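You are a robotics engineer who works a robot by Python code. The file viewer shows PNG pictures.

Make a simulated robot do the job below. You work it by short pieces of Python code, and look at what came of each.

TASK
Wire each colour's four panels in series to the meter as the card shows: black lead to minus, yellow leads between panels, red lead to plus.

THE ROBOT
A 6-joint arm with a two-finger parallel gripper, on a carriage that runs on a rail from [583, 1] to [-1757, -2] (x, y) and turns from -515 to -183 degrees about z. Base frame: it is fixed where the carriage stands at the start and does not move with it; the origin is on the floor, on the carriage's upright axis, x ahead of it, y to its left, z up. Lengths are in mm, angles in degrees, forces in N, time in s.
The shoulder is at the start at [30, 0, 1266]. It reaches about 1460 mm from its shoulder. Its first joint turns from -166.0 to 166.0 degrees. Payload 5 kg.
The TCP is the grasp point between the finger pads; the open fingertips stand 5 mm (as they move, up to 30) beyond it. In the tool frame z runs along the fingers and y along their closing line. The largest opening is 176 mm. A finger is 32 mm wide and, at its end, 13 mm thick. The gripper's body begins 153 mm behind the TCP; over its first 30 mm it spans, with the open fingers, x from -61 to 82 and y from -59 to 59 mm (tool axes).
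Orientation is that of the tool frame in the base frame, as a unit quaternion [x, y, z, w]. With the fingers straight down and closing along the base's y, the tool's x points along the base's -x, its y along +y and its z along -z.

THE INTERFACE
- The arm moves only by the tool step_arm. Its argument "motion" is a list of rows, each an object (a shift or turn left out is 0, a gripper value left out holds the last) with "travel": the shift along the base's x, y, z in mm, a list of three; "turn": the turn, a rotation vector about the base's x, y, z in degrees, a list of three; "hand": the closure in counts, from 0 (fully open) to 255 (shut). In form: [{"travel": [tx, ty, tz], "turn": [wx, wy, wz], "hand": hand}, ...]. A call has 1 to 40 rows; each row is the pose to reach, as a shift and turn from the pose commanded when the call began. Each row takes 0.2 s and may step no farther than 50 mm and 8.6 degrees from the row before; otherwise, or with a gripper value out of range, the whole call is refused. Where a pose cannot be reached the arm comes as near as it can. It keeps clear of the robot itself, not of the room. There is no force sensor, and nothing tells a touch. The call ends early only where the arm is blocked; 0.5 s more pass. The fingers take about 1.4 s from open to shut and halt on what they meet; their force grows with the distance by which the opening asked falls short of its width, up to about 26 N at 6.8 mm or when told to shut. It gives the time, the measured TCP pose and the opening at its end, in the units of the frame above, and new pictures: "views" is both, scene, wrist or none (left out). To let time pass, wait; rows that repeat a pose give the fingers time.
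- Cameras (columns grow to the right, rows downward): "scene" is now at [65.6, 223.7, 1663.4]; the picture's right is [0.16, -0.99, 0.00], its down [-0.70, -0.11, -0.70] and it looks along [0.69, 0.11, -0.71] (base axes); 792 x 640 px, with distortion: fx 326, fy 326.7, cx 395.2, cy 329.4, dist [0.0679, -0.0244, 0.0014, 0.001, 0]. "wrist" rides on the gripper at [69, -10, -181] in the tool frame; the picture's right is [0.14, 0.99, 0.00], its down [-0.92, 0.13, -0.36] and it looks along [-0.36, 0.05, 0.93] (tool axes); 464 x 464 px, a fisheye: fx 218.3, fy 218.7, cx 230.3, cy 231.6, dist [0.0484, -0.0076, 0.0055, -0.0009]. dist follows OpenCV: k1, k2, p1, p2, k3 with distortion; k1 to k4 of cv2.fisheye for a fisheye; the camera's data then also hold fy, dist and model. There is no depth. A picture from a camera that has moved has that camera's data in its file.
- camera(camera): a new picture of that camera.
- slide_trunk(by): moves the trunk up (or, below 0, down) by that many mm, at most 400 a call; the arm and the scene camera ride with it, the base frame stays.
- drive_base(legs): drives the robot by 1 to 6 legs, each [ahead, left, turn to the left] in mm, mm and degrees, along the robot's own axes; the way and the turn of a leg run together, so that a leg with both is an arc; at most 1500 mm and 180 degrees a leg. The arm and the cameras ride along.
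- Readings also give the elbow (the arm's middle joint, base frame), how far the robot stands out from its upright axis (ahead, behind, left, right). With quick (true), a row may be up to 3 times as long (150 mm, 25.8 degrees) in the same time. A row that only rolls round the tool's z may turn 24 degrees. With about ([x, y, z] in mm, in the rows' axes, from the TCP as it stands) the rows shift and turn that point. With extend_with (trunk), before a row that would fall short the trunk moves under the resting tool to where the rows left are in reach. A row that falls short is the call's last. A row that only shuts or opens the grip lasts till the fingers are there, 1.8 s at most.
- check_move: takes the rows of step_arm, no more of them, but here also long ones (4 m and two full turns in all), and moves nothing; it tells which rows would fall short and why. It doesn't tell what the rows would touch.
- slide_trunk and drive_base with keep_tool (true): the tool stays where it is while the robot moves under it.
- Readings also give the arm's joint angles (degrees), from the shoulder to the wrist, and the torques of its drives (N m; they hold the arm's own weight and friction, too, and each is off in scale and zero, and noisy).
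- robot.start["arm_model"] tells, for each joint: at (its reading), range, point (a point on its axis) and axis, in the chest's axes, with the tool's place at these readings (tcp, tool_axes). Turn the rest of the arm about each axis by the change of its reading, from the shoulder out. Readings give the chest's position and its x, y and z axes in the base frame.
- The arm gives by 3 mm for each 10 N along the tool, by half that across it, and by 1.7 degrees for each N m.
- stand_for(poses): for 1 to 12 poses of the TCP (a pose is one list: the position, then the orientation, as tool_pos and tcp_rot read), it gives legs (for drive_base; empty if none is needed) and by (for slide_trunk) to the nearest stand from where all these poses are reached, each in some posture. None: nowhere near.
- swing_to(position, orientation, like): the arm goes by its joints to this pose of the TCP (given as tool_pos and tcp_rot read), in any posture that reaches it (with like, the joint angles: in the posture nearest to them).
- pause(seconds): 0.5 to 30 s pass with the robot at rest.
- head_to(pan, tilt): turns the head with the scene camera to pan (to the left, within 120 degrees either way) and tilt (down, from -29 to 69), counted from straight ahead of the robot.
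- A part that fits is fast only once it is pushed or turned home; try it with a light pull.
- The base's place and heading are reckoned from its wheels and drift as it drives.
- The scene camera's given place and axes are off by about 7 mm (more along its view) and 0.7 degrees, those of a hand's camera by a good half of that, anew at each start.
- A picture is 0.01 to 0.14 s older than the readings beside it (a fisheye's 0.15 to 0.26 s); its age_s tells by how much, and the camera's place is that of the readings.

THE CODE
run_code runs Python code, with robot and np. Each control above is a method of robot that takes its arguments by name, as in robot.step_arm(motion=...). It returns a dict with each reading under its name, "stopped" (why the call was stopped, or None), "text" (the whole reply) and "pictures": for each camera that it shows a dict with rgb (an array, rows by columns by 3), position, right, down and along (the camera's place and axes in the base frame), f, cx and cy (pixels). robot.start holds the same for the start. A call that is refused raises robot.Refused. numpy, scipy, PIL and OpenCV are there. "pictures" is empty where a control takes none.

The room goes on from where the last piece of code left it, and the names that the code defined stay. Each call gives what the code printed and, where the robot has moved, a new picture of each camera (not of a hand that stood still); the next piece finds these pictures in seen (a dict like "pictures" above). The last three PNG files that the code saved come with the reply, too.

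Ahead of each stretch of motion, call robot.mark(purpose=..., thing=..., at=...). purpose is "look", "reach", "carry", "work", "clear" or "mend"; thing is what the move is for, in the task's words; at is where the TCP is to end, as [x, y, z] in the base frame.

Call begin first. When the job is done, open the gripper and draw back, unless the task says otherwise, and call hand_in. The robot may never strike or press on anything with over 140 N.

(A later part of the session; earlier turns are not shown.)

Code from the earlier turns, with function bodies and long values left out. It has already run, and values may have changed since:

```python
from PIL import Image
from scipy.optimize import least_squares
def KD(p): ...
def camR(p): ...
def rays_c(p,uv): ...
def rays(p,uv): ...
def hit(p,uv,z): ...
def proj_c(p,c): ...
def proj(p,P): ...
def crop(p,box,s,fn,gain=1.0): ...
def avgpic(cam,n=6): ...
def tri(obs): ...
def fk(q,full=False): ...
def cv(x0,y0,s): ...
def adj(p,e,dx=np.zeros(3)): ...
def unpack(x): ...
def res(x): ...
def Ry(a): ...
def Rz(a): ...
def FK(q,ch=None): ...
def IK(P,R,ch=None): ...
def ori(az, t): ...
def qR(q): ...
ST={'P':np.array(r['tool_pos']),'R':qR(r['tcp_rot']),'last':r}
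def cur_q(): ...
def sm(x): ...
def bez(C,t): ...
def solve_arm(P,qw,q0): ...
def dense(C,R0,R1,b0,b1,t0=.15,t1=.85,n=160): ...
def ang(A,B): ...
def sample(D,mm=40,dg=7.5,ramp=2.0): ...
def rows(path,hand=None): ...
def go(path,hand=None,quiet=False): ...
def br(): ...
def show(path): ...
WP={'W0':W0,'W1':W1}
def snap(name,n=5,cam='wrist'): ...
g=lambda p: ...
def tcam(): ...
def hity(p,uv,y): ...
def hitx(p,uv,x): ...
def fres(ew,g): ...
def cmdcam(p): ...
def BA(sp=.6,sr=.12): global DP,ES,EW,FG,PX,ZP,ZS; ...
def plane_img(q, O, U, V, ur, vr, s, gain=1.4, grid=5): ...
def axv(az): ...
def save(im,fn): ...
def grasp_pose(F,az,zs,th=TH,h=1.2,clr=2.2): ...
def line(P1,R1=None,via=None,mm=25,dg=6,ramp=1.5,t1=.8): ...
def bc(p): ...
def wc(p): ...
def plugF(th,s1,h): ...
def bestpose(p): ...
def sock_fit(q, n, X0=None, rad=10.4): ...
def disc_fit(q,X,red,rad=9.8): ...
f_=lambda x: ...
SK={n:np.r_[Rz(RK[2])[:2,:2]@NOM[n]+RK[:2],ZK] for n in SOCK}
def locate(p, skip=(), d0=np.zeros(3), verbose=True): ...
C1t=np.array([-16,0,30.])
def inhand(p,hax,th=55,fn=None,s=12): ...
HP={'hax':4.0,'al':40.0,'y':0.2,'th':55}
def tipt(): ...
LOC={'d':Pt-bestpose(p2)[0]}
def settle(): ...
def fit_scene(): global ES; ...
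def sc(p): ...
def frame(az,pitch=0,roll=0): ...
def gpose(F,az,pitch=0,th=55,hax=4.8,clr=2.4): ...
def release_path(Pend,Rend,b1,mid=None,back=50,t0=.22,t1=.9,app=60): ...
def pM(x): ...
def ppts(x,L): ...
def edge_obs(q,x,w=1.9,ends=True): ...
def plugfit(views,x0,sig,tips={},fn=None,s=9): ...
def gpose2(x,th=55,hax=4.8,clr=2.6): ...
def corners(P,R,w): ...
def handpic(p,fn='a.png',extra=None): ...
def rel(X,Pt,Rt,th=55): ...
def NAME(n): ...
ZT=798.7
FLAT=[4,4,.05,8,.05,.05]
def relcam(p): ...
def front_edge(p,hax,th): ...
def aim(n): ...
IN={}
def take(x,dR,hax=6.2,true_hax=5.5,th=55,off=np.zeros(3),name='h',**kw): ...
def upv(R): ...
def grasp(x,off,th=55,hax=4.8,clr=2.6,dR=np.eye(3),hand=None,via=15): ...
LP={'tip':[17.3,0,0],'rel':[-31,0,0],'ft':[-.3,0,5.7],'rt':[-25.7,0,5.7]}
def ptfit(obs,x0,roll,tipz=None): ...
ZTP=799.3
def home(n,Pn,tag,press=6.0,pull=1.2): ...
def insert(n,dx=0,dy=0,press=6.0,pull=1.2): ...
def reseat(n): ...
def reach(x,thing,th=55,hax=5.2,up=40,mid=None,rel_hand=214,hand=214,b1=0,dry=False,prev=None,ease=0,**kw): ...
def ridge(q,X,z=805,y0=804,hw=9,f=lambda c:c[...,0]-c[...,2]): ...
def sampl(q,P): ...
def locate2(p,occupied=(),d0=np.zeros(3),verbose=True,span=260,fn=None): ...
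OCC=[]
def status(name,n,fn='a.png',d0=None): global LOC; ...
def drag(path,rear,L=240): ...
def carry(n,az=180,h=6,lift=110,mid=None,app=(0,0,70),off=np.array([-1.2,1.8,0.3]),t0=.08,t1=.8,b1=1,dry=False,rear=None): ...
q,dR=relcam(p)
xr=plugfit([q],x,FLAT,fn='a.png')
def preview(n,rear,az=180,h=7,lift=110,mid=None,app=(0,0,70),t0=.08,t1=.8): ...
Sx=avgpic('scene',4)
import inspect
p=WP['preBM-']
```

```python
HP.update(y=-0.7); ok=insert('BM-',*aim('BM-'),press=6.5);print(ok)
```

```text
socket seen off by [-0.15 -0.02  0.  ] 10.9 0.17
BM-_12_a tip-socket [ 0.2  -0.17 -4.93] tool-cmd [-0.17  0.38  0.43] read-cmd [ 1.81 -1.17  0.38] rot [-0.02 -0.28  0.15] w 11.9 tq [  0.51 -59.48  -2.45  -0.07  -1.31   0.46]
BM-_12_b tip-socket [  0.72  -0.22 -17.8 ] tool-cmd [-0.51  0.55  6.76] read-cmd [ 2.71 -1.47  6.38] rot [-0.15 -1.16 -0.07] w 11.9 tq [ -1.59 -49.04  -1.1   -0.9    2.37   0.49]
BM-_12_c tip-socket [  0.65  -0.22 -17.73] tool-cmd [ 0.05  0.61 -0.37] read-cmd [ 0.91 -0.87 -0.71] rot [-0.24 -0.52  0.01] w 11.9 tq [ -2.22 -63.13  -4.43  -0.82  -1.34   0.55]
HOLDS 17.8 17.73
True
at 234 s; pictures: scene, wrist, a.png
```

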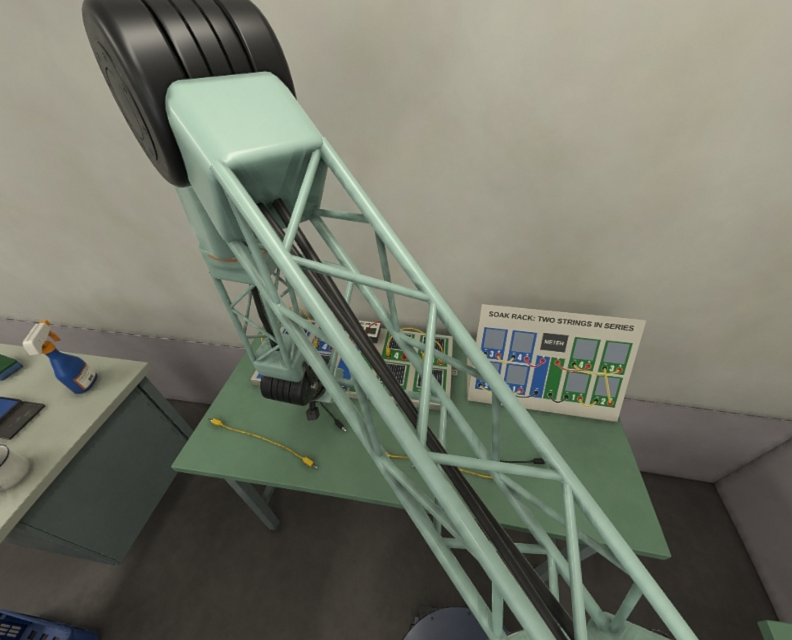

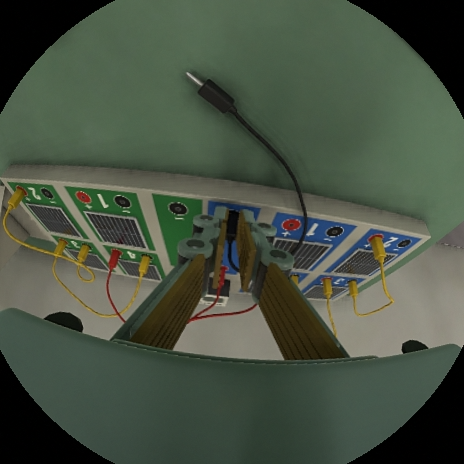

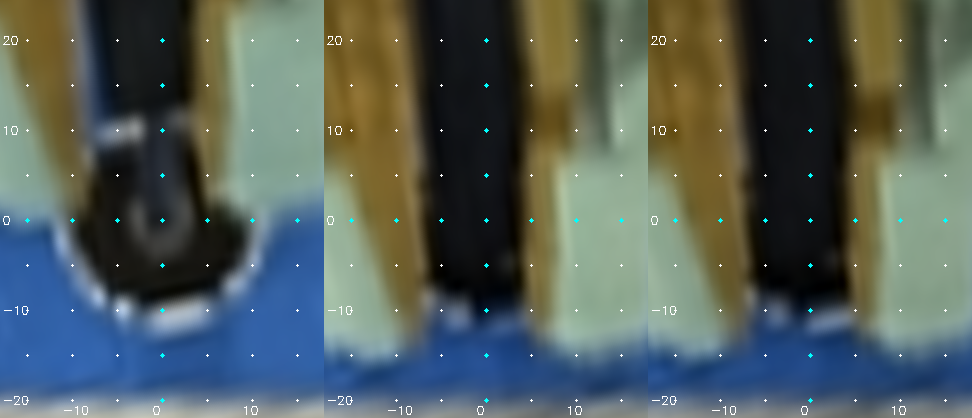

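```python
OCC.append('BM-')
print(LP,FLAT,ZT,ZTP,C1t)
Sx=avgpic('scene',4)
crop(Sx,(300,380,370,450),12,'a.png',1.5)
crop(IN['last'],(170,55,260,145),10,'b.png',1.5)
```

```text
{'tip': [17.3, 0, 0], 'rel': [-31, 0, 0], 'ft': [-0.3, 0, 5.7], 'rt': [-25.7, 0, 5.7]} [4, 4, 0.05, 8, 0.05, 0.05] 798.7 799.3 [-16.   0.  30.]
at 234 s; pictures: a.png, b.png
```

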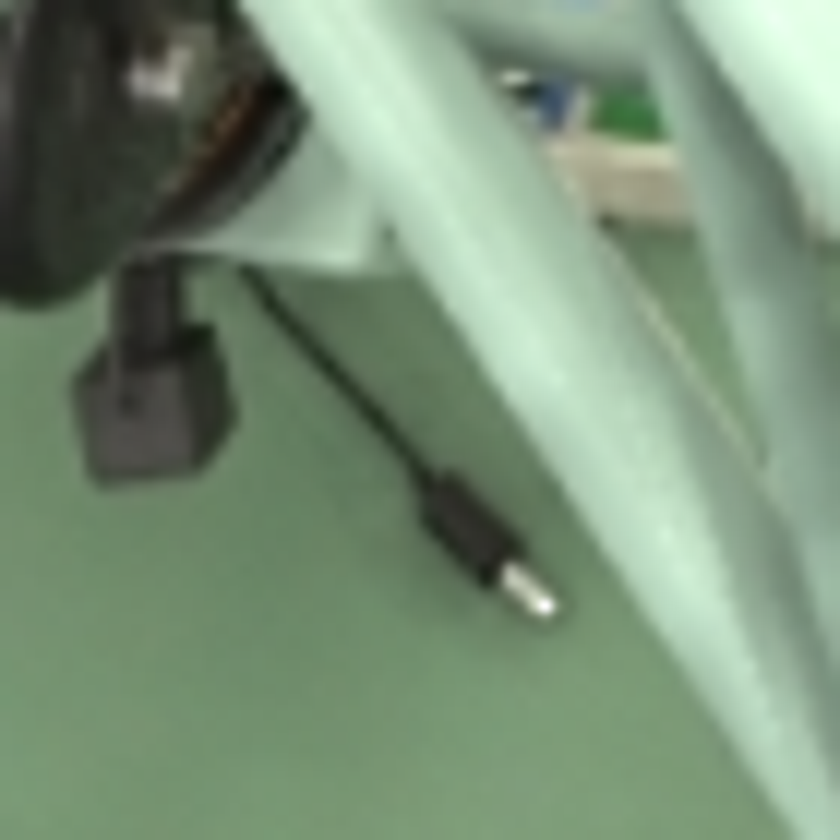

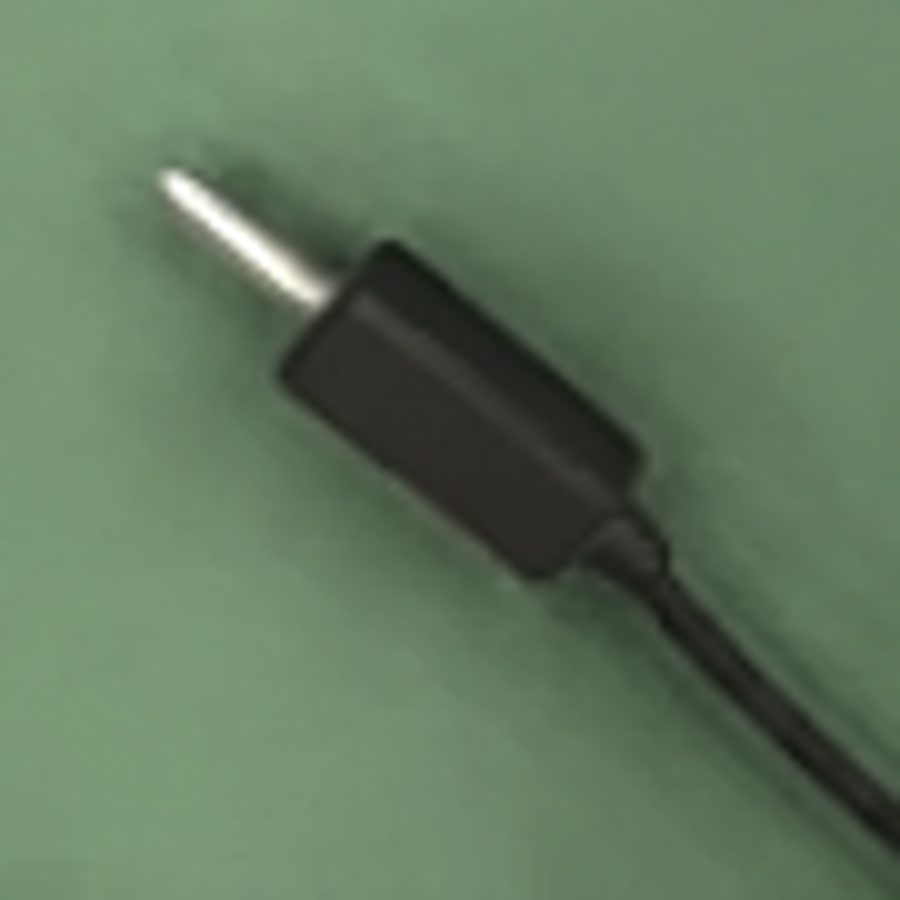

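```python
qw=LOC['q'];qs=sc(Sx);print(qw['position'])
cs=cv(300,380,12);cw=cv(170,55,10)
tipX=tri([(qs,cs(552,610)),(qw,cw(163,174))]);relX=tri([(qs,cs(420,475)),(qw,cw(660,570))]);print(tipX,relX)
d=tipX[0]-relX[0];print(np.linalg.norm(d),np.degrees(np.arctan2(d[1],d[0])),np.degrees(np.arcsin(d[2]/np.linalg.norm(d))))
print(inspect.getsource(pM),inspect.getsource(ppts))
F0=tipX[0]-d/np.linalg.norm(d)*17.3
for r0 in(0,25,-25):
    xk=plugfit([qw,qs],[*F0,np.degrees(np.arctan2(d[1],d[0])),0,r0],[4,4,3,8,10,20],tips={0:cw(163,174),1:cs(552,610)},fn='abc'[(0,25,-25).index(r0)]+'.png')
```

```text
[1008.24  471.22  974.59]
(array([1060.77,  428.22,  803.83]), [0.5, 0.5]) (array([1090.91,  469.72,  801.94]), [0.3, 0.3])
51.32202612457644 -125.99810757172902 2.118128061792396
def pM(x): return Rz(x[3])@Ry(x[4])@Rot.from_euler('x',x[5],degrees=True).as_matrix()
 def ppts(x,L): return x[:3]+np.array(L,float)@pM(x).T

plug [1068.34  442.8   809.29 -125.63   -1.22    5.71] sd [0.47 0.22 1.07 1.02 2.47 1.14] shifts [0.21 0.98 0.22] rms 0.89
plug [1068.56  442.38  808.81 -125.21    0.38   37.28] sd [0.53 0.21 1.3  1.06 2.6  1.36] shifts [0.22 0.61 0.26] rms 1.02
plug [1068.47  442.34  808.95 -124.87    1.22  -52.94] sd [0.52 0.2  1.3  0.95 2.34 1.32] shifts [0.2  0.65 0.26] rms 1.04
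at 234 s; pictures: a.png, b.png, c.png
```

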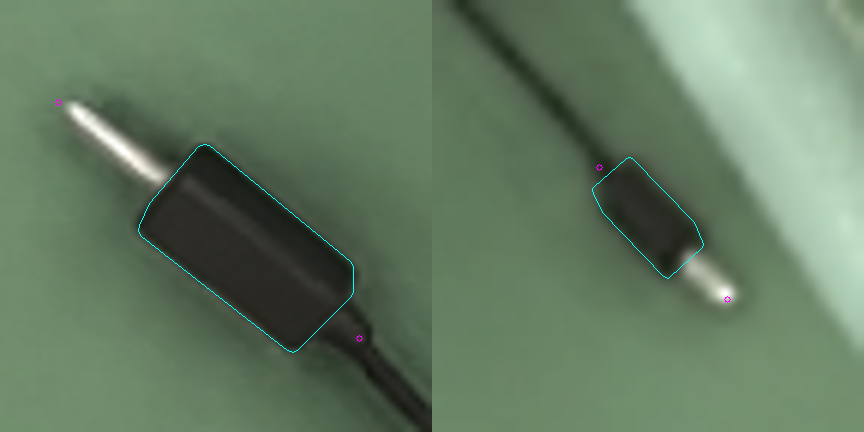

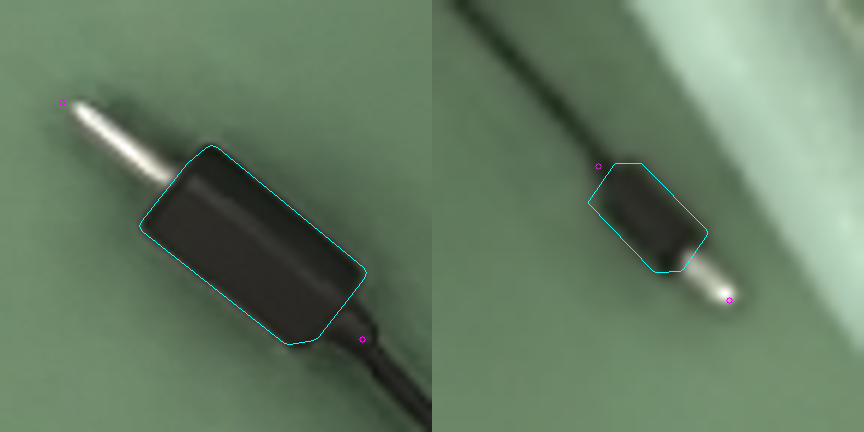

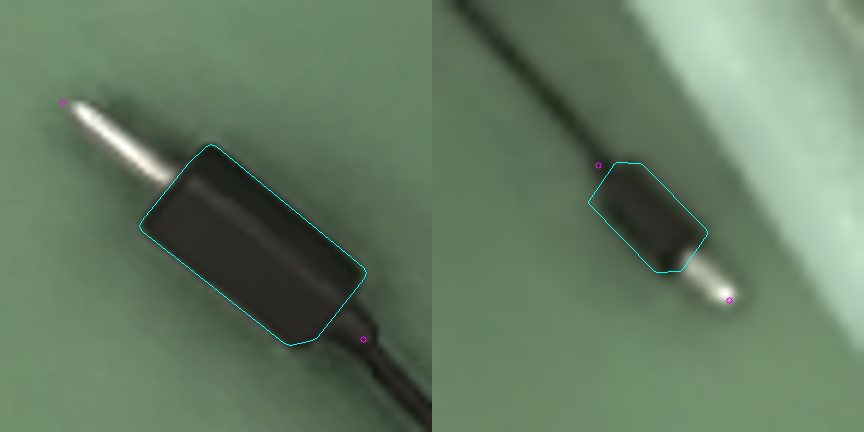

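```python
crop(IN['last'],(180,90,340,300),5,'a.png',1.8)
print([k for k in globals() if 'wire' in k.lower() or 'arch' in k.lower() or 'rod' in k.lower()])
```

```text
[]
at 234 s; pictures: a.png
```

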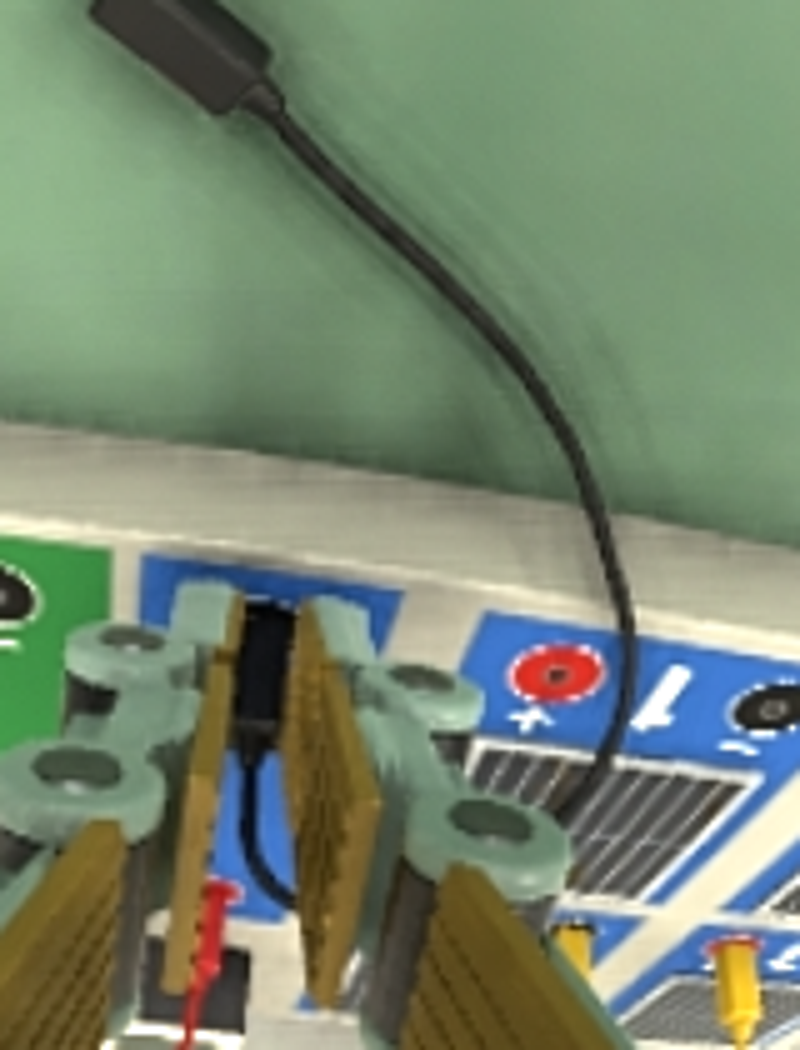

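```python
def wirefit(A,ta,B,tb,obs,L=265,N=26,init=None):
    # A,B wire ends, ta/tb unit tangents pointing into the wire
    h=L/N;C=[A,A+ta*110]+([] if init is None else [np.array(init,float)])+[B+tb*110,B];X0=np.array([bez(C,t) for t in np.linspace(0,1,N+1)])
    def pts(y):return np.vstack([A,y.reshape(-1,3),B])
    def rs(y):
        X=pts(y);E=np.vstack([A-ta*h,X,B-tb*h]);o=[(np.linalg.norm(np.diff(X,axis=0),axis=1)-h)*4,(E[:-2]-2*E[1:-1]+E[2:]).ravel()*1.0]
        D=np.vstack([X[:-1]+(X[1:]-X[:-1])*w for w in np.arange(0,1,.05)])
        for q,uv in obs:
            U=proj(q,D);o.append(np.min(np.linalg.norm(U[None]-np.array(uv)[:,None],axis=2),1)*1.0)
        fl=np.where((X[:,0]>1168)&(X[:,1]>143)&(X[:,1]<760),831,801);o.append(np.minimum(X[:,2]-fl,0))
        return np.concatenate(o)
    s=least_squares(rs,X0[1:-1].ravel(),max_nfev=150);return pts(s.x)
c_=cv(180,90,5);uv=[c_(*e) for e in[(285,115),(340,180),(400,240),(460,295),(520,365),(570,440),(600,520),(622,600),(628,680),(615,750),(590,790),(565,815),(295,900),(262,875),(248,820),(250,770)]]
xk=plugfit([qw,qs],[1070,442,805.3,-125.6,0,0],FLAT)
ax=pM(xk)[:,0]
W=wirefit(SK['BM-']+[0,0,31],np.array([0,0,1.]),xk[:3]-ax*31,-ax,[(qw,uv)],init=[1200,560,920]);print(W.round())
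def handdist(P,R,W,w=28):
    # signed distance of points to rough boxes of fingers and body
    Y=(W-P)@R;out=[]
    for lo,hi in[((-16,-w/2-13,-25),(16,w/2+13,30)),((-16,-w/2-26,-60),(16,w/2+26,0)),((-18,-59,-153),(18,59,-60)),((-61,-59,-260),(82,59,-153))]:
        lo=np.array(lo);hi=np.array(hi);d=np.maximum(lo-Y,Y-hi);dd=np.linalg.norm(np.maximum(d,0),axis=1)+np.minimum(d.max(1),0);out.append((round(float(dd.min()),1),int(dd.argmin())))
    return out
for th in(22,28,35,45,55):
    Pg,Rg,_=gpose2(xk,th,5.6,2.0);print(th,handdist(Pg,Rg,W[:-6]),IK(Pg,Rg)[0],IK(Pg,Rg)[1])
for th in(25,28,35):
  for az in(180,170,160):
    Ri=ori(az,th-90);HP0=dict(HP);HP.update(th=th,al=32*np.cos(np.radians(th))+2+18,hax=5.5);Pp=SK['B1-']-[0,0,17.5]-Ri@tipt();HP.update(HP0)
    print(th,az,IK(Pp,Ri)[1],'low body',min((Pp+Ri@[xx,yy,-153])[2] for xx in(-61,82) for yy in(-59,59)))
```

```text
plug [1069.74  442.04  805.3  -125.22   -0.      0.01] sd [0.13 0.14 0.05 0.37 0.05 0.05] shifts [ 0.15 -0.27 -0.05] rms 1.0
[[1196.  482.  860.]
 [1195.  483.  871.]
 [1194.  485.  880.]
 [1191.  488.  890.]
 [1187.  492.  898.]
 [1182.  495.  906.]
 [1175.  498.  914.]
 [1168.  501.  920.]
 [1159.  504.  923.]
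 [1149.  507.  924.]
 [1140.  510.  923.]
 [1131.  513.  919.]
 [1124.  517.  913.]
 [1118.  521.  905.]
 [1114.  524.  896.]
 [1112.  525.  887.]
 [1111.  525.  877.]
 [1110.  523.  867.]
 [1109.  520.  857.]
 [1109.  517.  847.]
 [1108.  512.  838.]
 [1107.  506.  830.]
 [1105.  499.  823.]
 [1102.  491.  817.]
 [1098.  483.  811.]
 [1093.  476.  807.]
 [1088.  467.  805.]]
22 [(29.3, 20), (26.6, 16), (10.7, 11), (42.3, 8)] [-45.22  59.09  98.76  -5.21  43.99  -5.21] [-45.22  59.09  98.76 174.79 -43.99 174.79]
28 [(24.9, 20), (18.8, 16), (-2.2, 10), (40.4, 8)] [-45.61  61.63  93.33  -5.46  52.85  -4.89] [-45.61  61.63  93.33 174.54 -52.85 175.11]
35 [(20.2, 20), (11.7, 16), (-17.5, 10), (39.7, 8)] [-46.    64.98  86.89  -5.72  62.92  -4.68] [-46.    64.98  86.89 174.28 -62.92 175.32]
45 [(15.4, 20), (3.0, 17), (-15.5, 15), (41.3, 8)] [-46.45  70.34  77.51  -6.12  76.91  -4.58] [-46.45  70.34  77.51 173.88 -76.91 175.42]
55 [(15.2, 20), (-2.9, 18), (-11.7, 16), (45.5, 7)] [-46.79  76.28  67.92  -6.63  90.53  -4.71] [-46.79  76.28  67.92 173.37 -90.53 175.29]
25 180 [-65.94  67.74 112.26  65.85 -65.    -0.01] low body 849.5228279541291
25 170 [-67.44  68.47 105.13  80.36 -63.76  -6.96] low body 849.5228279541291
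25 160 [-68.    69.79  97.18  93.98 -65.22 -14.37] low body 849.5228279541291
28 180 [-65.33  66.28 112.67  65.76 -61.56  -1.09] low body 859.6387548611289
28 170 [-66.84  67.07 105.7   80.64 -60.58  -8.09] low body 859.6387548611289
28 160 [-67.42  68.41  97.93  94.6  -62.23 -15.46] low body 859.6387548611289
35 180 [-63.68  63.09 113.1   66.07 -53.38  -4.25] low body 882.900452929168
35 170 [-65.18  64.01 106.58  81.79 -53.11 -11.39] low body 882.900452929168
35 160 [-65.84  65.41  99.32  96.46 -55.3  -18.63] low body 882.900452929168
at 234 s; pictures: none, as the robot has not moved
```

```python
def pathdist(x,th,mid,W,hax=5.2,up=40,**kw):
    Pg,Rg,s1=gpose2(np.array(x,float),th,hax);Pp=Pg+upv(Rg)*up;path=release_path(Pp,Rg,0,mid=mid,**kw)
    for e in path:print((e[0]+e[1]@[0,0,30]).round(),e[1][:,2].round(2),[d[0] for d in handdist(e[0],e[1],W)],e[2].round())
pathdist(xk,27,[[1060,450,1000]],W[3:-5],app=45,t0=.22)
```

```text
[1182.  482.  851.] [ 0.57 -0.   -0.82] [12.9, -6.9, 5.4, 98.4] [-52.  53. 124.  55. -34.  -3.]
[1168.  481.  872.] [ 0.57 -0.   -0.82] [-0.9, -9.5, 30.4, 123.4] [-53.  51. 126.  56. -33.  -4.]
[1147.  479.  894.] [ 0.52  0.03 -0.85] [2.4, 2.2, 62.2, 155.2] [-52.  48. 128.  54. -29.  -5.]
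[1132.  478.  905.] [ 0.42  0.09 -0.9 ] [4.9, 19.3, 79.3, 172.3] [-49.  45. 128.  48. -20.  -5.]
[1120.  476.  912.] [ 0.31  0.13 -0.94] [8.2, 31.3, 90.0, 182.6] [-46.  43. 128.  42. -12.  -5.]
[1109.  475.  916.] [ 0.2   0.15 -0.97] [16.0, 39.6, 96.6, 187.5] [-44.  42. 126.  36.  -3.  -5.]
[1100.  473.  918.] [ 0.1   0.15 -0.98] [24.5, 45.9, 99.5, 186.5] [-42.  42. 123.  30.   6.  -5.]
[1092.  470.  918.] [-0.    0.13 -0.99] [32.8, 50.1, 99.1, 181.3] [-40.  43. 120.  24.  14.  -5.]
[1086.  468.  916.] [-0.08  0.08 -0.99] [40.1, 52.6, 95.6, 173.1] [-40.  44. 117.  19.  21.  -5.]
[1081.  465.  913.] [-0.15  0.02 -0.99] [46.2, 53.5, 89.4, 162.4] [-40.  45. 113.  13.  29.  -5.]
[1078.  462.  907.] [-0.2  -0.06 -0.98] [51.2, 52.8, 80.6, 149.7] [-41.  47. 109.   9.  35.  -5.]
[1077.  460.  900.] [-0.24 -0.15 -0.96] [51.4, 51.4, 69.0, 135.1] [-42.  50. 105.   4.  42.  -5.]
[1076.  457.  889.] [-0.26 -0.25 -0.93] [46.5, 46.5, 54.3, 118.9] [-44.  52. 101.  -0.  48.  -5.]
[1077.  455.  876.] [-0.26 -0.35 -0.9 ] [39.3, 35.8, 36.1, 101.9] [-45.  56.  97.  -4.  54.  -5.]
[1079.  456.  856.] [-0.26 -0.37 -0.89] [37.1, 24.2, 22.2, 84.7] [-46.  57.  95.  -5.  54.  -5.]
[1079.  456.  847.] [-0.26 -0.37 -0.89] [36.4, 21.5, 17.8, 76.9] [-46.  58.  95.  -5.  54.  -5.]
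at 234 s; pictures: none, as the robot has not moved
```

```python
path=reach(xk,"black lead's other plug",th=27,hax=5.2,up=40,mid=[[1045,440,1000]],prev="black plug in the blue meter minus socket",app=45,t0=.22)
p=snap('k1L');Sx=avgpic('scene',3)
q,Pt,Rt=locate2(p,occupied=OCC)
q2,dR=relcam(p);xr=plugfit([q2],xk,FLAT,fn='a.png');print(xr-xk)
xg=plugfit([q],xk,FLAT);print(xg-xk)
```

```text
16 rows; q min [-52.85  41.76  95.02  -5.25 -33.53  -5.28] max [-40.12  58.16 128.71  56.17  54.07  -3.48] Pg [1087.31  466.95  834.09]
every row is in reach
t 238.6 pos [1086.7, 467.9, 874.2] err [-0.6   0.95  0.11] rot [-0.22  0.15  0.25] w 28.0 q [-45.6  58.3  94.6  -5.3  54.2  -5.3] chest [562.9, -0.1, 1265.8]
strip fit: px 5285 rms 1.12 tool-cmd [0.03 1.89 1.51] rot [0.07 0.02 0.15]
plug [1069.53  439.35  805.3  -125.27   -0.      0.01] sd [0.23 0.26 0.05 0.75 0.05 0.05] shifts [] rms 0.73
[-0.21 -2.69  0.   -0.06  0.    0.  ]
plug [1069.37  441.1   805.3  -125.1    -0.      0.02] sd [0.23 0.26 0.05 0.76 0.05 0.05] shifts [] rms 0.79
[-0.37 -0.95  0.    0.12  0.    0.  ]
at 239 s; pictures: scene, wrist, a.png
```

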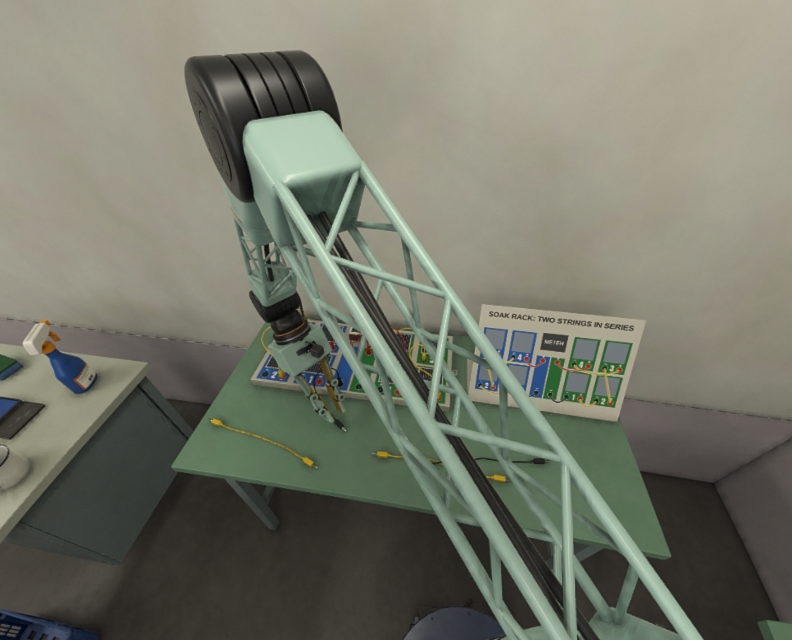

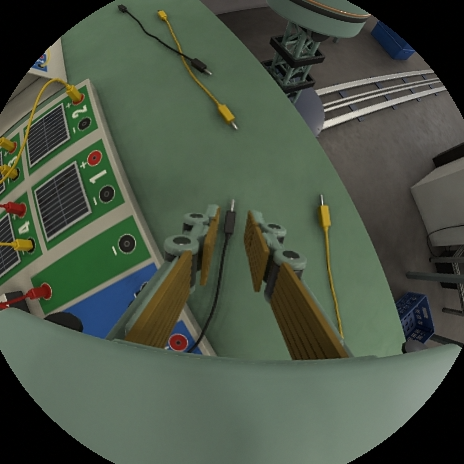

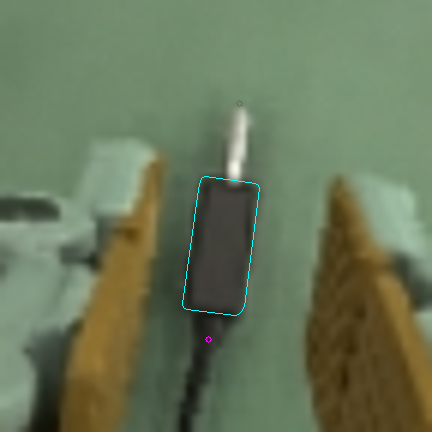

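```python
crop(p,(140,190,300,370),5,'a.png',1.8);crop(Sx,(260,330,370,450),8,'b.png',1.4)
```

```text
at 239 s; pictures: a.png, b.png
```

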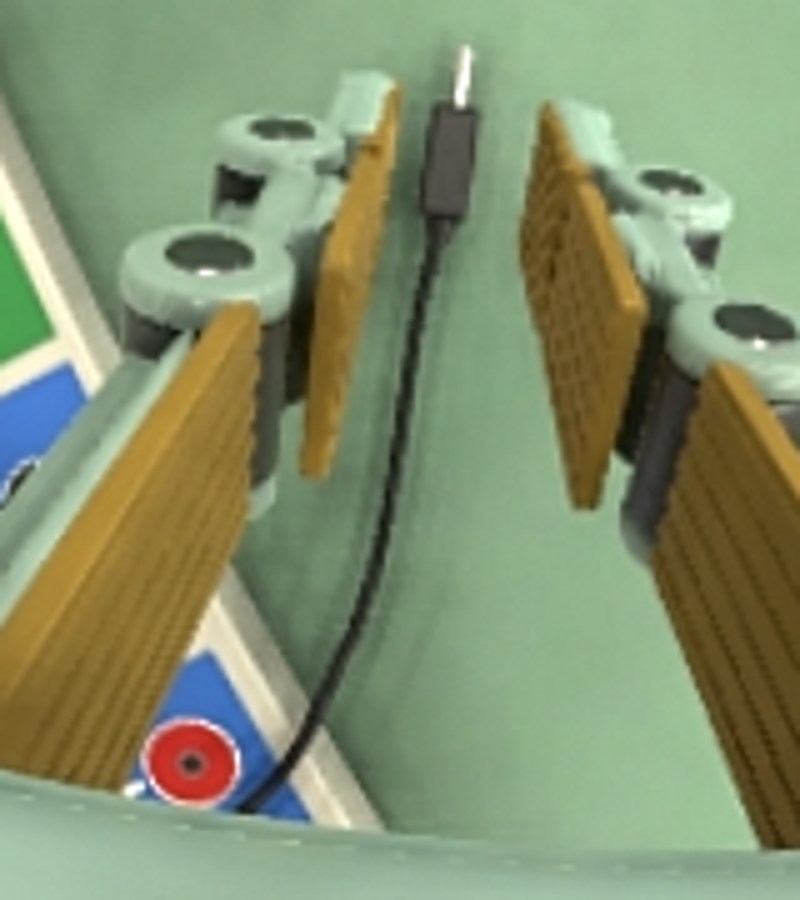

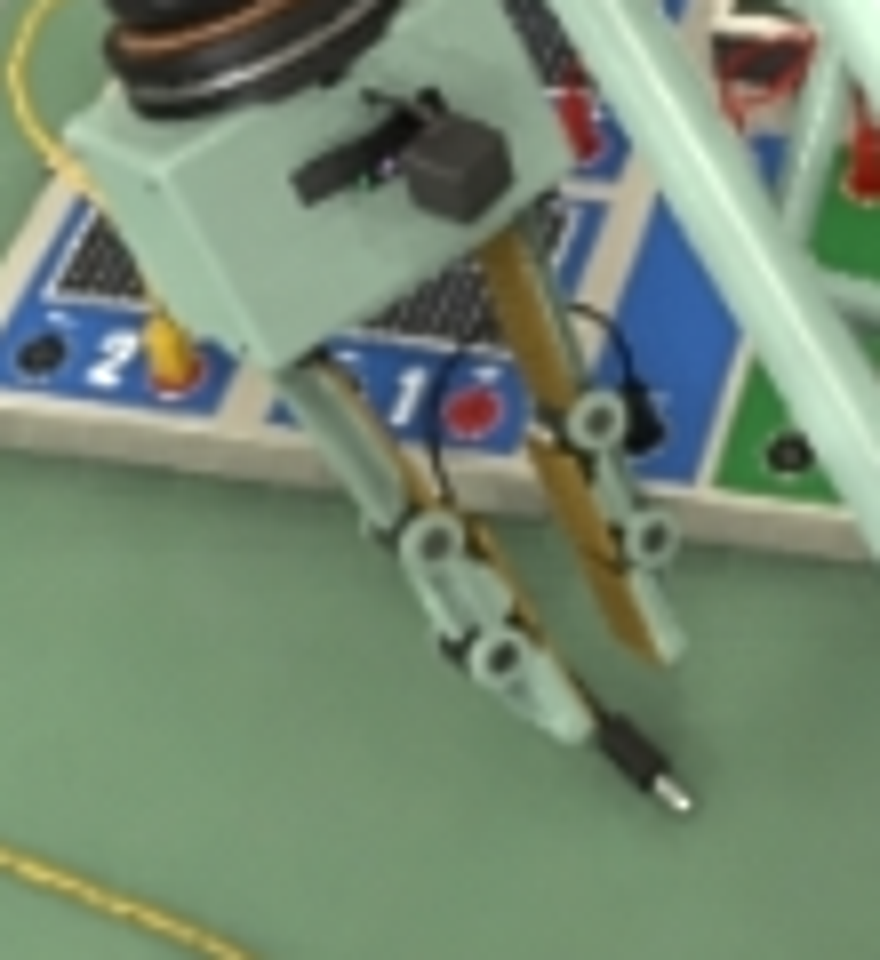

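```python
c1=cv(140,190,5);c2=cv(260,330,8)
uv1=[c1(*e) for e in[(428,270),(410,380),(397,470),(378,570),(350,645),(318,715),(285,770),(250,808)]]
uv2=[c2(*e) for e in[(448,495),(436,440),(442,390),(462,357),(580,305),(610,325),(628,360)]]
for L in(235,250,265):
    W=wirefit(SK['BM-']+[0,0,31],np.array([0,0,1.]),xg[:3]-pM(xg)[:,0]*31,-pM(xg)[:,0],[(qw,uv[:10]),(q,uv1),(sc(Sx),uv2)],L=L,init=[1200,560,920])
    Pg,Rg,_=gpose2(xg,27,5.6,2.0);print(L,handdist(Pg,Rg,W[:-6]));print(W[::2].round().astype(int).tolist())
```

```text
235 [(43.5, 20), (43.5, 20), (42.5, 1), (63.3, 5)]
[[1196, 482, 860], [1199, 491, 875], [1200, 508, 881], [1195, 526, 880], [1187, 541, 874], [1177, 551, 863], [1165, 551, 850], [1153, 545, 837], [1142, 536, 826], [1130, 524, 817], [1120, 510, 812], [1110, 495, 808], [1099, 481, 806], [1087, 466, 805]]
250 [(47.3, 20), (47.3, 20), (41.6, 1), (56.2, 6)]
[[1196, 482, 860], [1199, 489, 878], [1201, 505, 888], [1197, 524, 888], [1189, 539, 880], [1180, 550, 868], [1169, 552, 852], [1157, 547, 837], [1146, 539, 824], [1133, 527, 815], [1122, 512, 810], [1111, 497, 807], [1099, 481, 806], [1087, 466, 805]]
265 [(50.5, 20), (50.5, 20), (39.9, 2), (49.0, 6)]
[[1196, 482, 860], [1199, 487, 880], [1201, 501, 893], [1199, 521, 895], [1192, 538, 887], [1183, 549, 872], [1173, 553, 855], [1162, 550, 838], [1150, 542, 824], [1137, 530, 815], [1124, 515, 809], [1113, 498, 807], [1100, 482, 806], [1087, 466, 805]]
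at 239 s; pictures: none, as the robot has not moved
```

```python
p=take(xg,Rt@ST['R'].T,th=27,hax=6.6,true_hax=5.5,off=Pt-ST['P'],name='hk1L',via=10,clr=2.0)
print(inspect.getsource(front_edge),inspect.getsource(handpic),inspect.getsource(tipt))
```

```text
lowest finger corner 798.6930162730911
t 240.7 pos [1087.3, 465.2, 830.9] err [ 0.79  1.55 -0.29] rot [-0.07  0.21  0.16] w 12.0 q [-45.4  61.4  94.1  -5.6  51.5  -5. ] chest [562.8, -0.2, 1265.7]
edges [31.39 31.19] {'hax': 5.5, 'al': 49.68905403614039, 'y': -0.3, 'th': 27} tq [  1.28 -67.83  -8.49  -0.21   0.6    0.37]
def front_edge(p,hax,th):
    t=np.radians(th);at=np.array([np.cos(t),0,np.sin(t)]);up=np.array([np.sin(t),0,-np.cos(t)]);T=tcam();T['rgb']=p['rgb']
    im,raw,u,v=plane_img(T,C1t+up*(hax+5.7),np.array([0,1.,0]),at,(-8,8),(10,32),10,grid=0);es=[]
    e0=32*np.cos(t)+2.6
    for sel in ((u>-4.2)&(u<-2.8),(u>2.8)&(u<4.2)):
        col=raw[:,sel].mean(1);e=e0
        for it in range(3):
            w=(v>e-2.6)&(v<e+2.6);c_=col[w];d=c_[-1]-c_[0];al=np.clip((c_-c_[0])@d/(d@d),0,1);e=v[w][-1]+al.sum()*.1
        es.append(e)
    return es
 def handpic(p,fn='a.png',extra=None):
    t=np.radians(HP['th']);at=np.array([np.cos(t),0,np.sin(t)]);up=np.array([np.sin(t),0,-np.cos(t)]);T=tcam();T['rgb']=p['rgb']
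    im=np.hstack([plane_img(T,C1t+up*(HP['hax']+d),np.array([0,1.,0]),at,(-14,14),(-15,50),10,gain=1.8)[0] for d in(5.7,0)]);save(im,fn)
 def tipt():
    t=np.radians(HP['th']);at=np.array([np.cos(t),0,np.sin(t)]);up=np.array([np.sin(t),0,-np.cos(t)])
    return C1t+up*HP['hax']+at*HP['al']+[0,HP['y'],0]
at 241 s; pictures: scene, wrist, a.png
```

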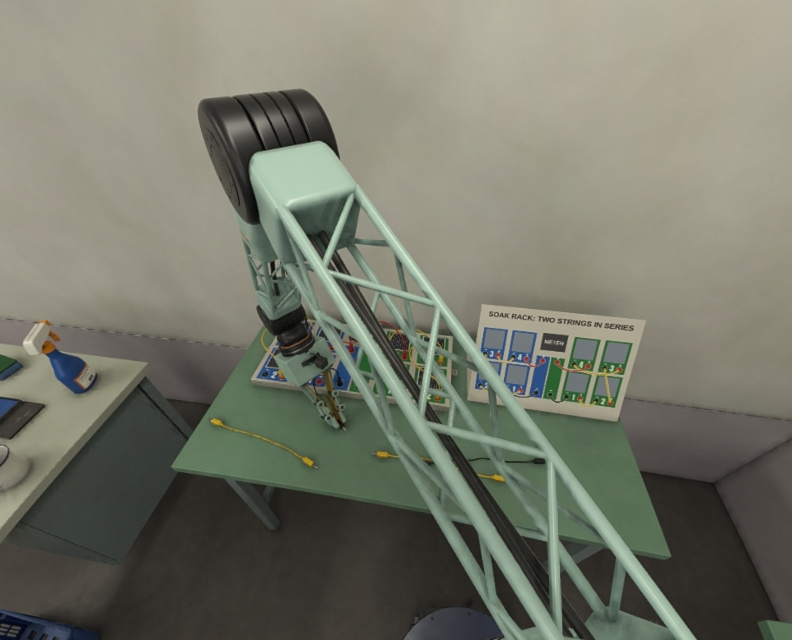

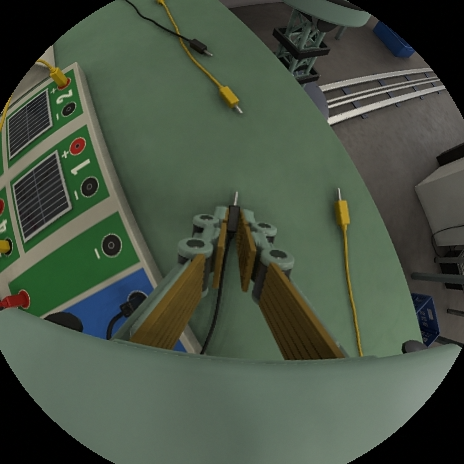

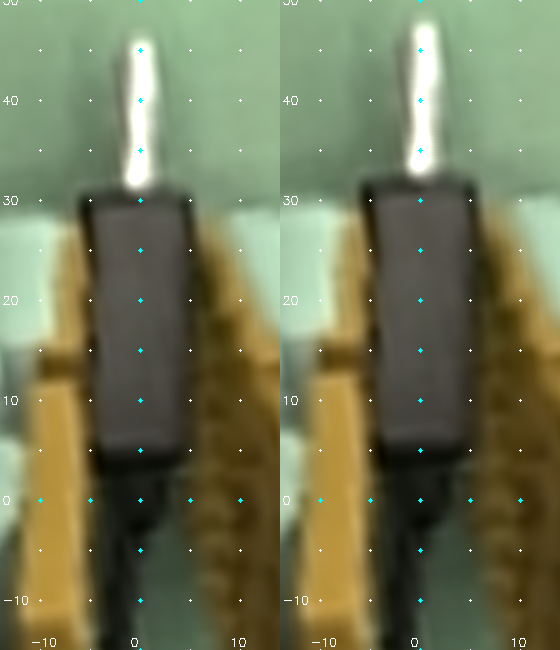

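```python
HP.update(al=49.2,hax=5.5,y=0.2)
carry('B1-',az=178,h=7,lift=[-15,0,110],mid=[[1060,570,950]],app=(-35,0,55),dry=True)
```

```text
19 rows; q min [-67.37  44.29  94.88  -5.47 -62.12  -4.86] max [-43.42  64.62 126.36  70.44  52.08  -2.16]
every row is in reach
tip [1056.89  424.44  813.09] body [1134.76  534.68 1010.77] other end None
tip [1048.99  441.66  850.38] body [1125.93  523.86 1061.61] other end None
tip [1045.99  469.74  865.11] body [1110.26  502.81 1093.3 ] other end None
tip [1050.21  499.21  873.02] body [1084.94  492.05 1109.75] other end None
tip [1062.42  527.48  877.08] body [1051.35  496.15 1114.13] other end None
tip [1082.14  551.65  878.27] body [1015.56  514.94 1105.24] other end None
tip [1107.2   570.41  877.68] body [ 985.37  542.71 1081.84] other end None
tip [1136.09  584.68  875.54] body [ 966.78  574.17 1044.42] other end None
tip [1175.22  599.27  860.7 ] body [977.55 605.97 995.52] other end None
tip [1196.55  603.07  836.2 ] body [998.88 609.78 971.02] other end None
at 241 s; pictures: scene, wrist
```

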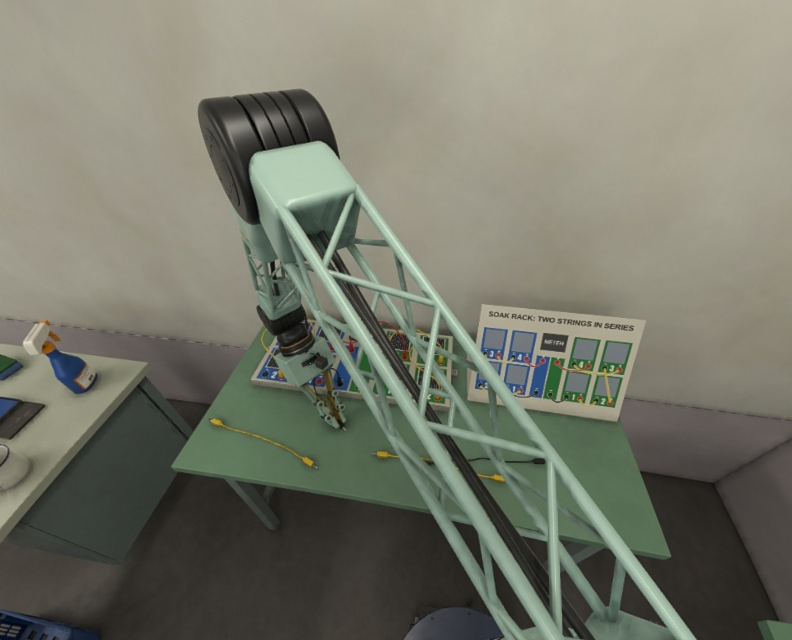

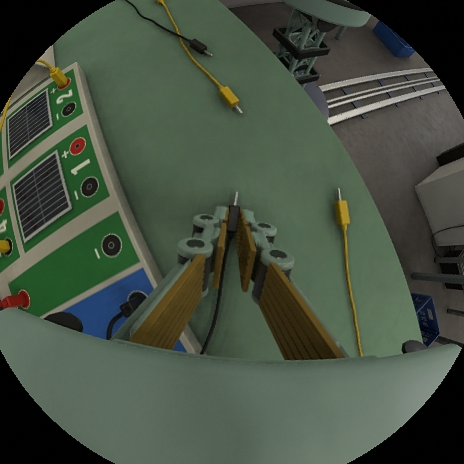

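```python
p=carry('B1-',az=178,h=7,lift=[-15,0,110],mid=[[1065,570,950]],app=(-35,0,55))
```

```text
19 rows; q min [-67.27  44.33  94.88  -5.47 -62.12  -4.86] max [-43.35  64.62 126.25  70.42  52.09  -2.19]
every row is in reach
t 245.5 pos [1166.7, 603.9, 885.7] err [-1.36  0.03  0.94] rot [-0.06 -0.09  0.35] w 12.0 q [-65.7  64.6 112.7  68.8 -62.1  -3. ] chest [562.8, -0.2, 1265.8]
strip fit: px 3144 rms 1.25 tool-cmd [-1.74  1.14  0.45] rot [-0.03 -0.12  0.3 ]
preB1- tip-socket [-0.44 -0.53  7.21] tool-cmd [-1.74  1.14  0.45] read-cmd [-1.06  0.43  0.94] rot [-0.03 -0.12  0.3 ] w 12.0 tq [  0.71 -66.74  -3.3   -0.24  -2.73   0.39]
at 246 s; pictures: scene, wrist, a.png
```

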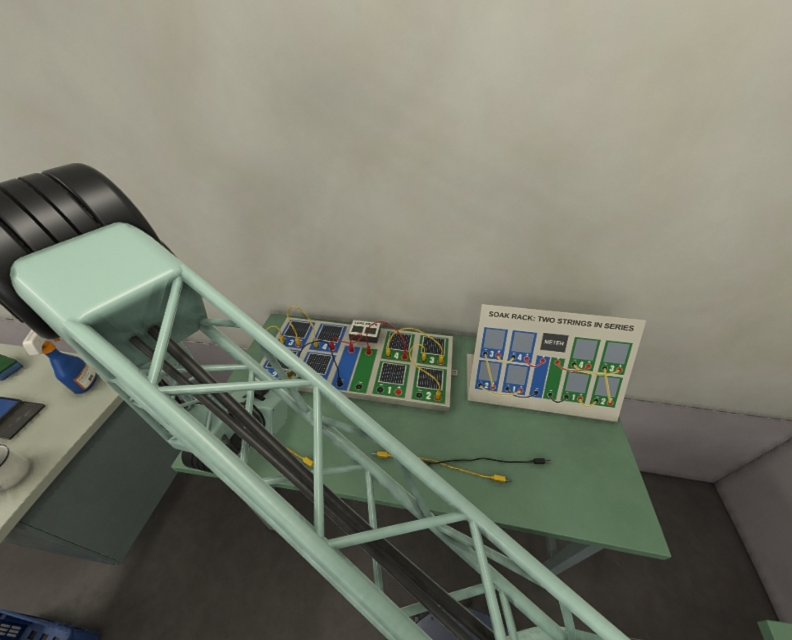

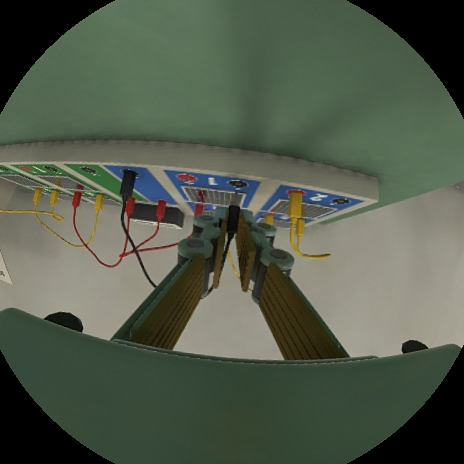

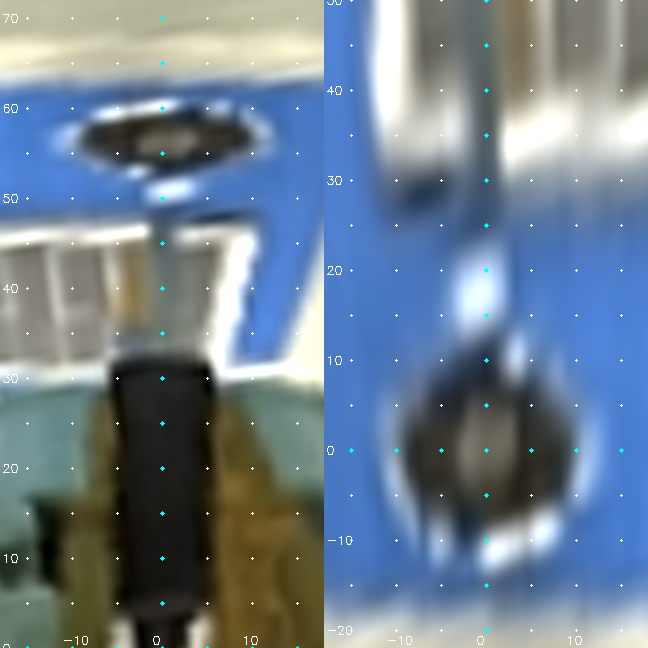

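```python
S2=avgpic('scene',6)
HP.update(y=0.1); ok=insert('B1-',*aim('B1-'),press=6.5);print(ok)
```

```text
socket seen off by [-0.09 -0.15  0.  ] 10.9 0.6
B1-_13_a tip-socket [ 0.78  0.13 -5.48] tool-cmd [-1.07  1.54 -0.65] read-cmd [1.19 0.34 1.55] rot [-0.16 -0.35  0.28] w 12.0 tq [ -1.24 -67.2   -4.61  -0.94  -2.52   0.5 ]
B1-_13_b tip-socket [  1.49   0.33 -18.03] tool-cmd [-1.22  1.81  5.88] read-cmd [ 0.79 -0.46  6.15] rot [-0.14 -1.38  0.12] w 12.0 tq [ -1.26 -52.67  -1.08  -0.82   3.39   0.61]
B1-_13_c tip-socket [  0.94   0.28 -18.01] tool-cmd [-0.94  1.67 -0.87] read-cmd [ 1.39 -0.56 -0.63] rot [-0.12 -0.39  0.25] w 12.0 tq [ -0.82 -66.33  -2.34  -0.13  -2.09   0.59]
HOLDS 18.03 18.01
True
at 250 s; pictures: scene, wrist, a.png
```

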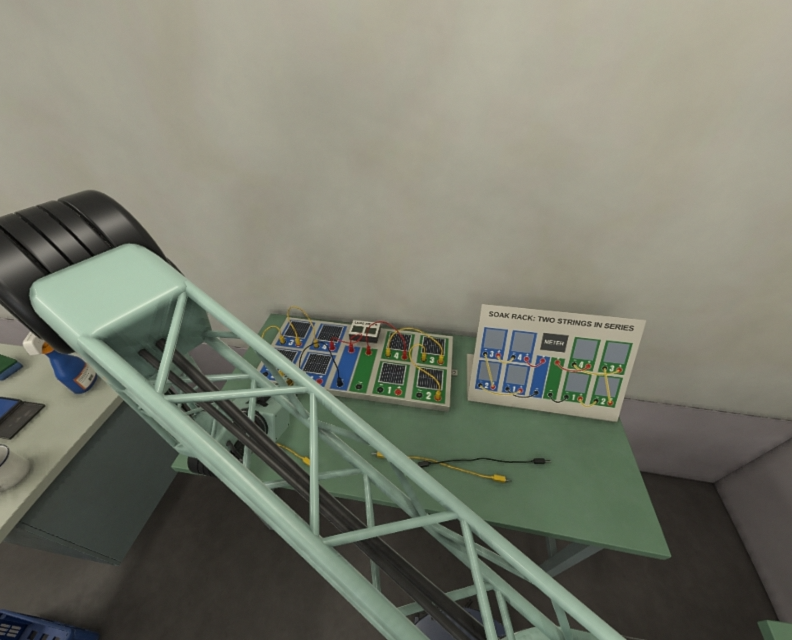

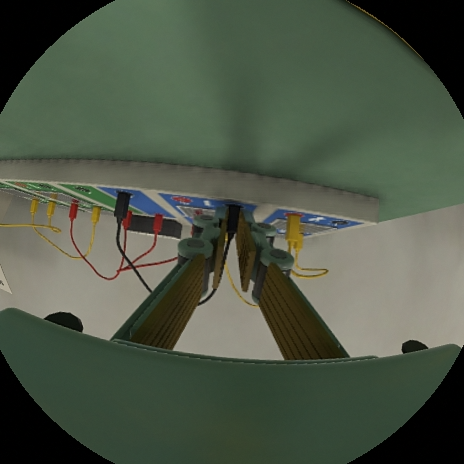

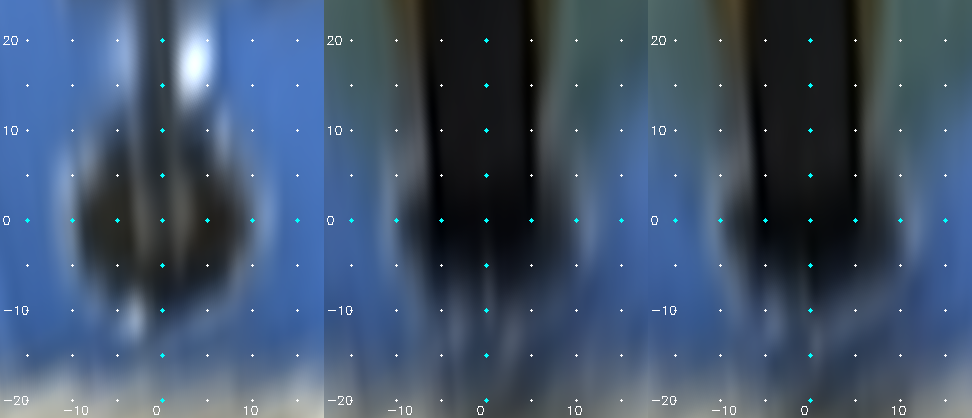

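```python
OCC.append('B1-')
x3R=plugfit([sc(Sx)],[954,490,ZT+6,-107,0,0],FLAT,fn='a.png')
print(hit(sc(Sx),[(211,420.5),(222,425.5)],805))
x3L=plugfit([sc(Sx)],[1035,815,ZT+6,70,0,0],FLAT,fn='b.png')
crop(Sx,(195,405,335,480),7,'c.png',1.3)
for th in(28,40,55):
    Pg,Rg,_=gpose2(x3R,th,5.6,2.0);print('y3R',th,IK(Pg,Rg)[0])
for az in(80,100,120,140,160,180,200):
    Pg,Rg,_=gpose2(np.array([1040,740,805.3,az,0,0.]),28,5.6,2.0);print(az,IK(Pg,Rg))
HP0=dict(HP)
for n in('B1+','B2-'):
 for th in(28,40,55):
  for az in(180,165):
    Ri=ori(az,th-90);HP.update(th=th,al=32*np.cos(np.radians(th))+2+18,hax=5.5);Pp=SK[n]-[0,0,17.5]-Ri@tipt()
    print(n,th,az,IK(Pp,Ri)[1])
HP.update(HP0)
```

```text
plug [ 957.02  491.7   804.7  -113.02   -0.      0.  ] sd [0.61 0.55 0.05 2.29 0.05 0.05] shifts [] rms 0.78
[[1032.37  815.54  805.  ]
 [1022.47  776.71  805.  ]]
plug [1034.95  812.54  804.7    73.97    0.     -0.  ] sd [0.61 0.78 0.05 1.94 0.05 0.05] shifts [] rms 0.83
y3R 28 [-56.75  60.05  99.25  -6.45  48.5   -4.85]
y3R 40 [-57.48  65.67  88.8   -6.77  65.29  -4.53]
y3R 55 [-58.12  73.88  75.63  -7.35  85.19  -4.54]
80 [array([-53.42,  56.84, 113.33, 141.26,  19.67,  13.16]), array([ -53.42,   56.84,  113.33,  -38.74,  -19.67, -166.84])]
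100 [array([-49.36,  57.93, 107.84, 101.05,  21.74,  30.92]), array([ -49.36,   57.93,  107.84,  -78.95,  -21.74, -149.08])]
120 [array([-47.07,  59.89,  99.7 ,  68.2 ,  28.92,  43.63]), array([ -47.07,   59.89,   99.7 , -111.8 ,  -28.92, -136.37])]
140 [array([-46.54,  62.68,  89.79,  47.2 ,  39.69,  46.25]), array([ -46.54,   62.68,   89.79, -132.8 ,  -39.69, -133.75])]
160 [array([-47.49,  66.11,  78.98,  33.56,  51.62,  42.36]), array([ -47.49,   66.11,   78.98, -146.44,  -51.62, -137.64])]
180 [array([-49.54,  69.86,  68.16,  23.58,  63.11,  34.74]), array([ -49.54,   69.86,   68.16, -156.42,  -63.11, -145.26])]
200 [array([-52.36,  73.42,  58.43,  15.2 ,  72.94,  24.58]), array([ -52.36,   73.42,   58.43, -164.8 ,  -72.94, -155.42])]
B1+ 28 180 [-63.11  65.99 119.03  60.78 -64.36   4.96]
B1+ 28 165 [-65.42  66.64 108.93  82.69 -61.35  -4.97]
B1+ 40 180 [-59.91  60.39 119.32  60.04 -49.85  -0.33]
B1+ 40 165 [-62.24  61.44 110.44  84.05 -48.67 -10.57]
B1+ 55 180 [-54.96  55.37 116.57  65.68 -30.98 -12.87]
B1+ 55 165 [-57.04  56.65 109.85  91.94 -33.07 -24.01]
B2- 28 180 [-69.04  68.44  97.81  76.59 -57.9  -15.19]
B2- 28 165 [-70.36  71.41  85.17  97.75 -62.63 -26.49]
B2- 40 180 [-66.36  63.92  98.09  82.31 -45.04 -23.56]
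B2- 40 165 [-67.73  66.83  87.04 104.4  -51.66 -33.84]
B2- 55 180 [-62.07  60.27  95.48 100.16 -30.96 -44.82]
B2- 55 165 [-63.36  62.81  87.03 118.96 -39.93 -50.03]
at 250 s; pictures: a.png, b.png, c.png
```

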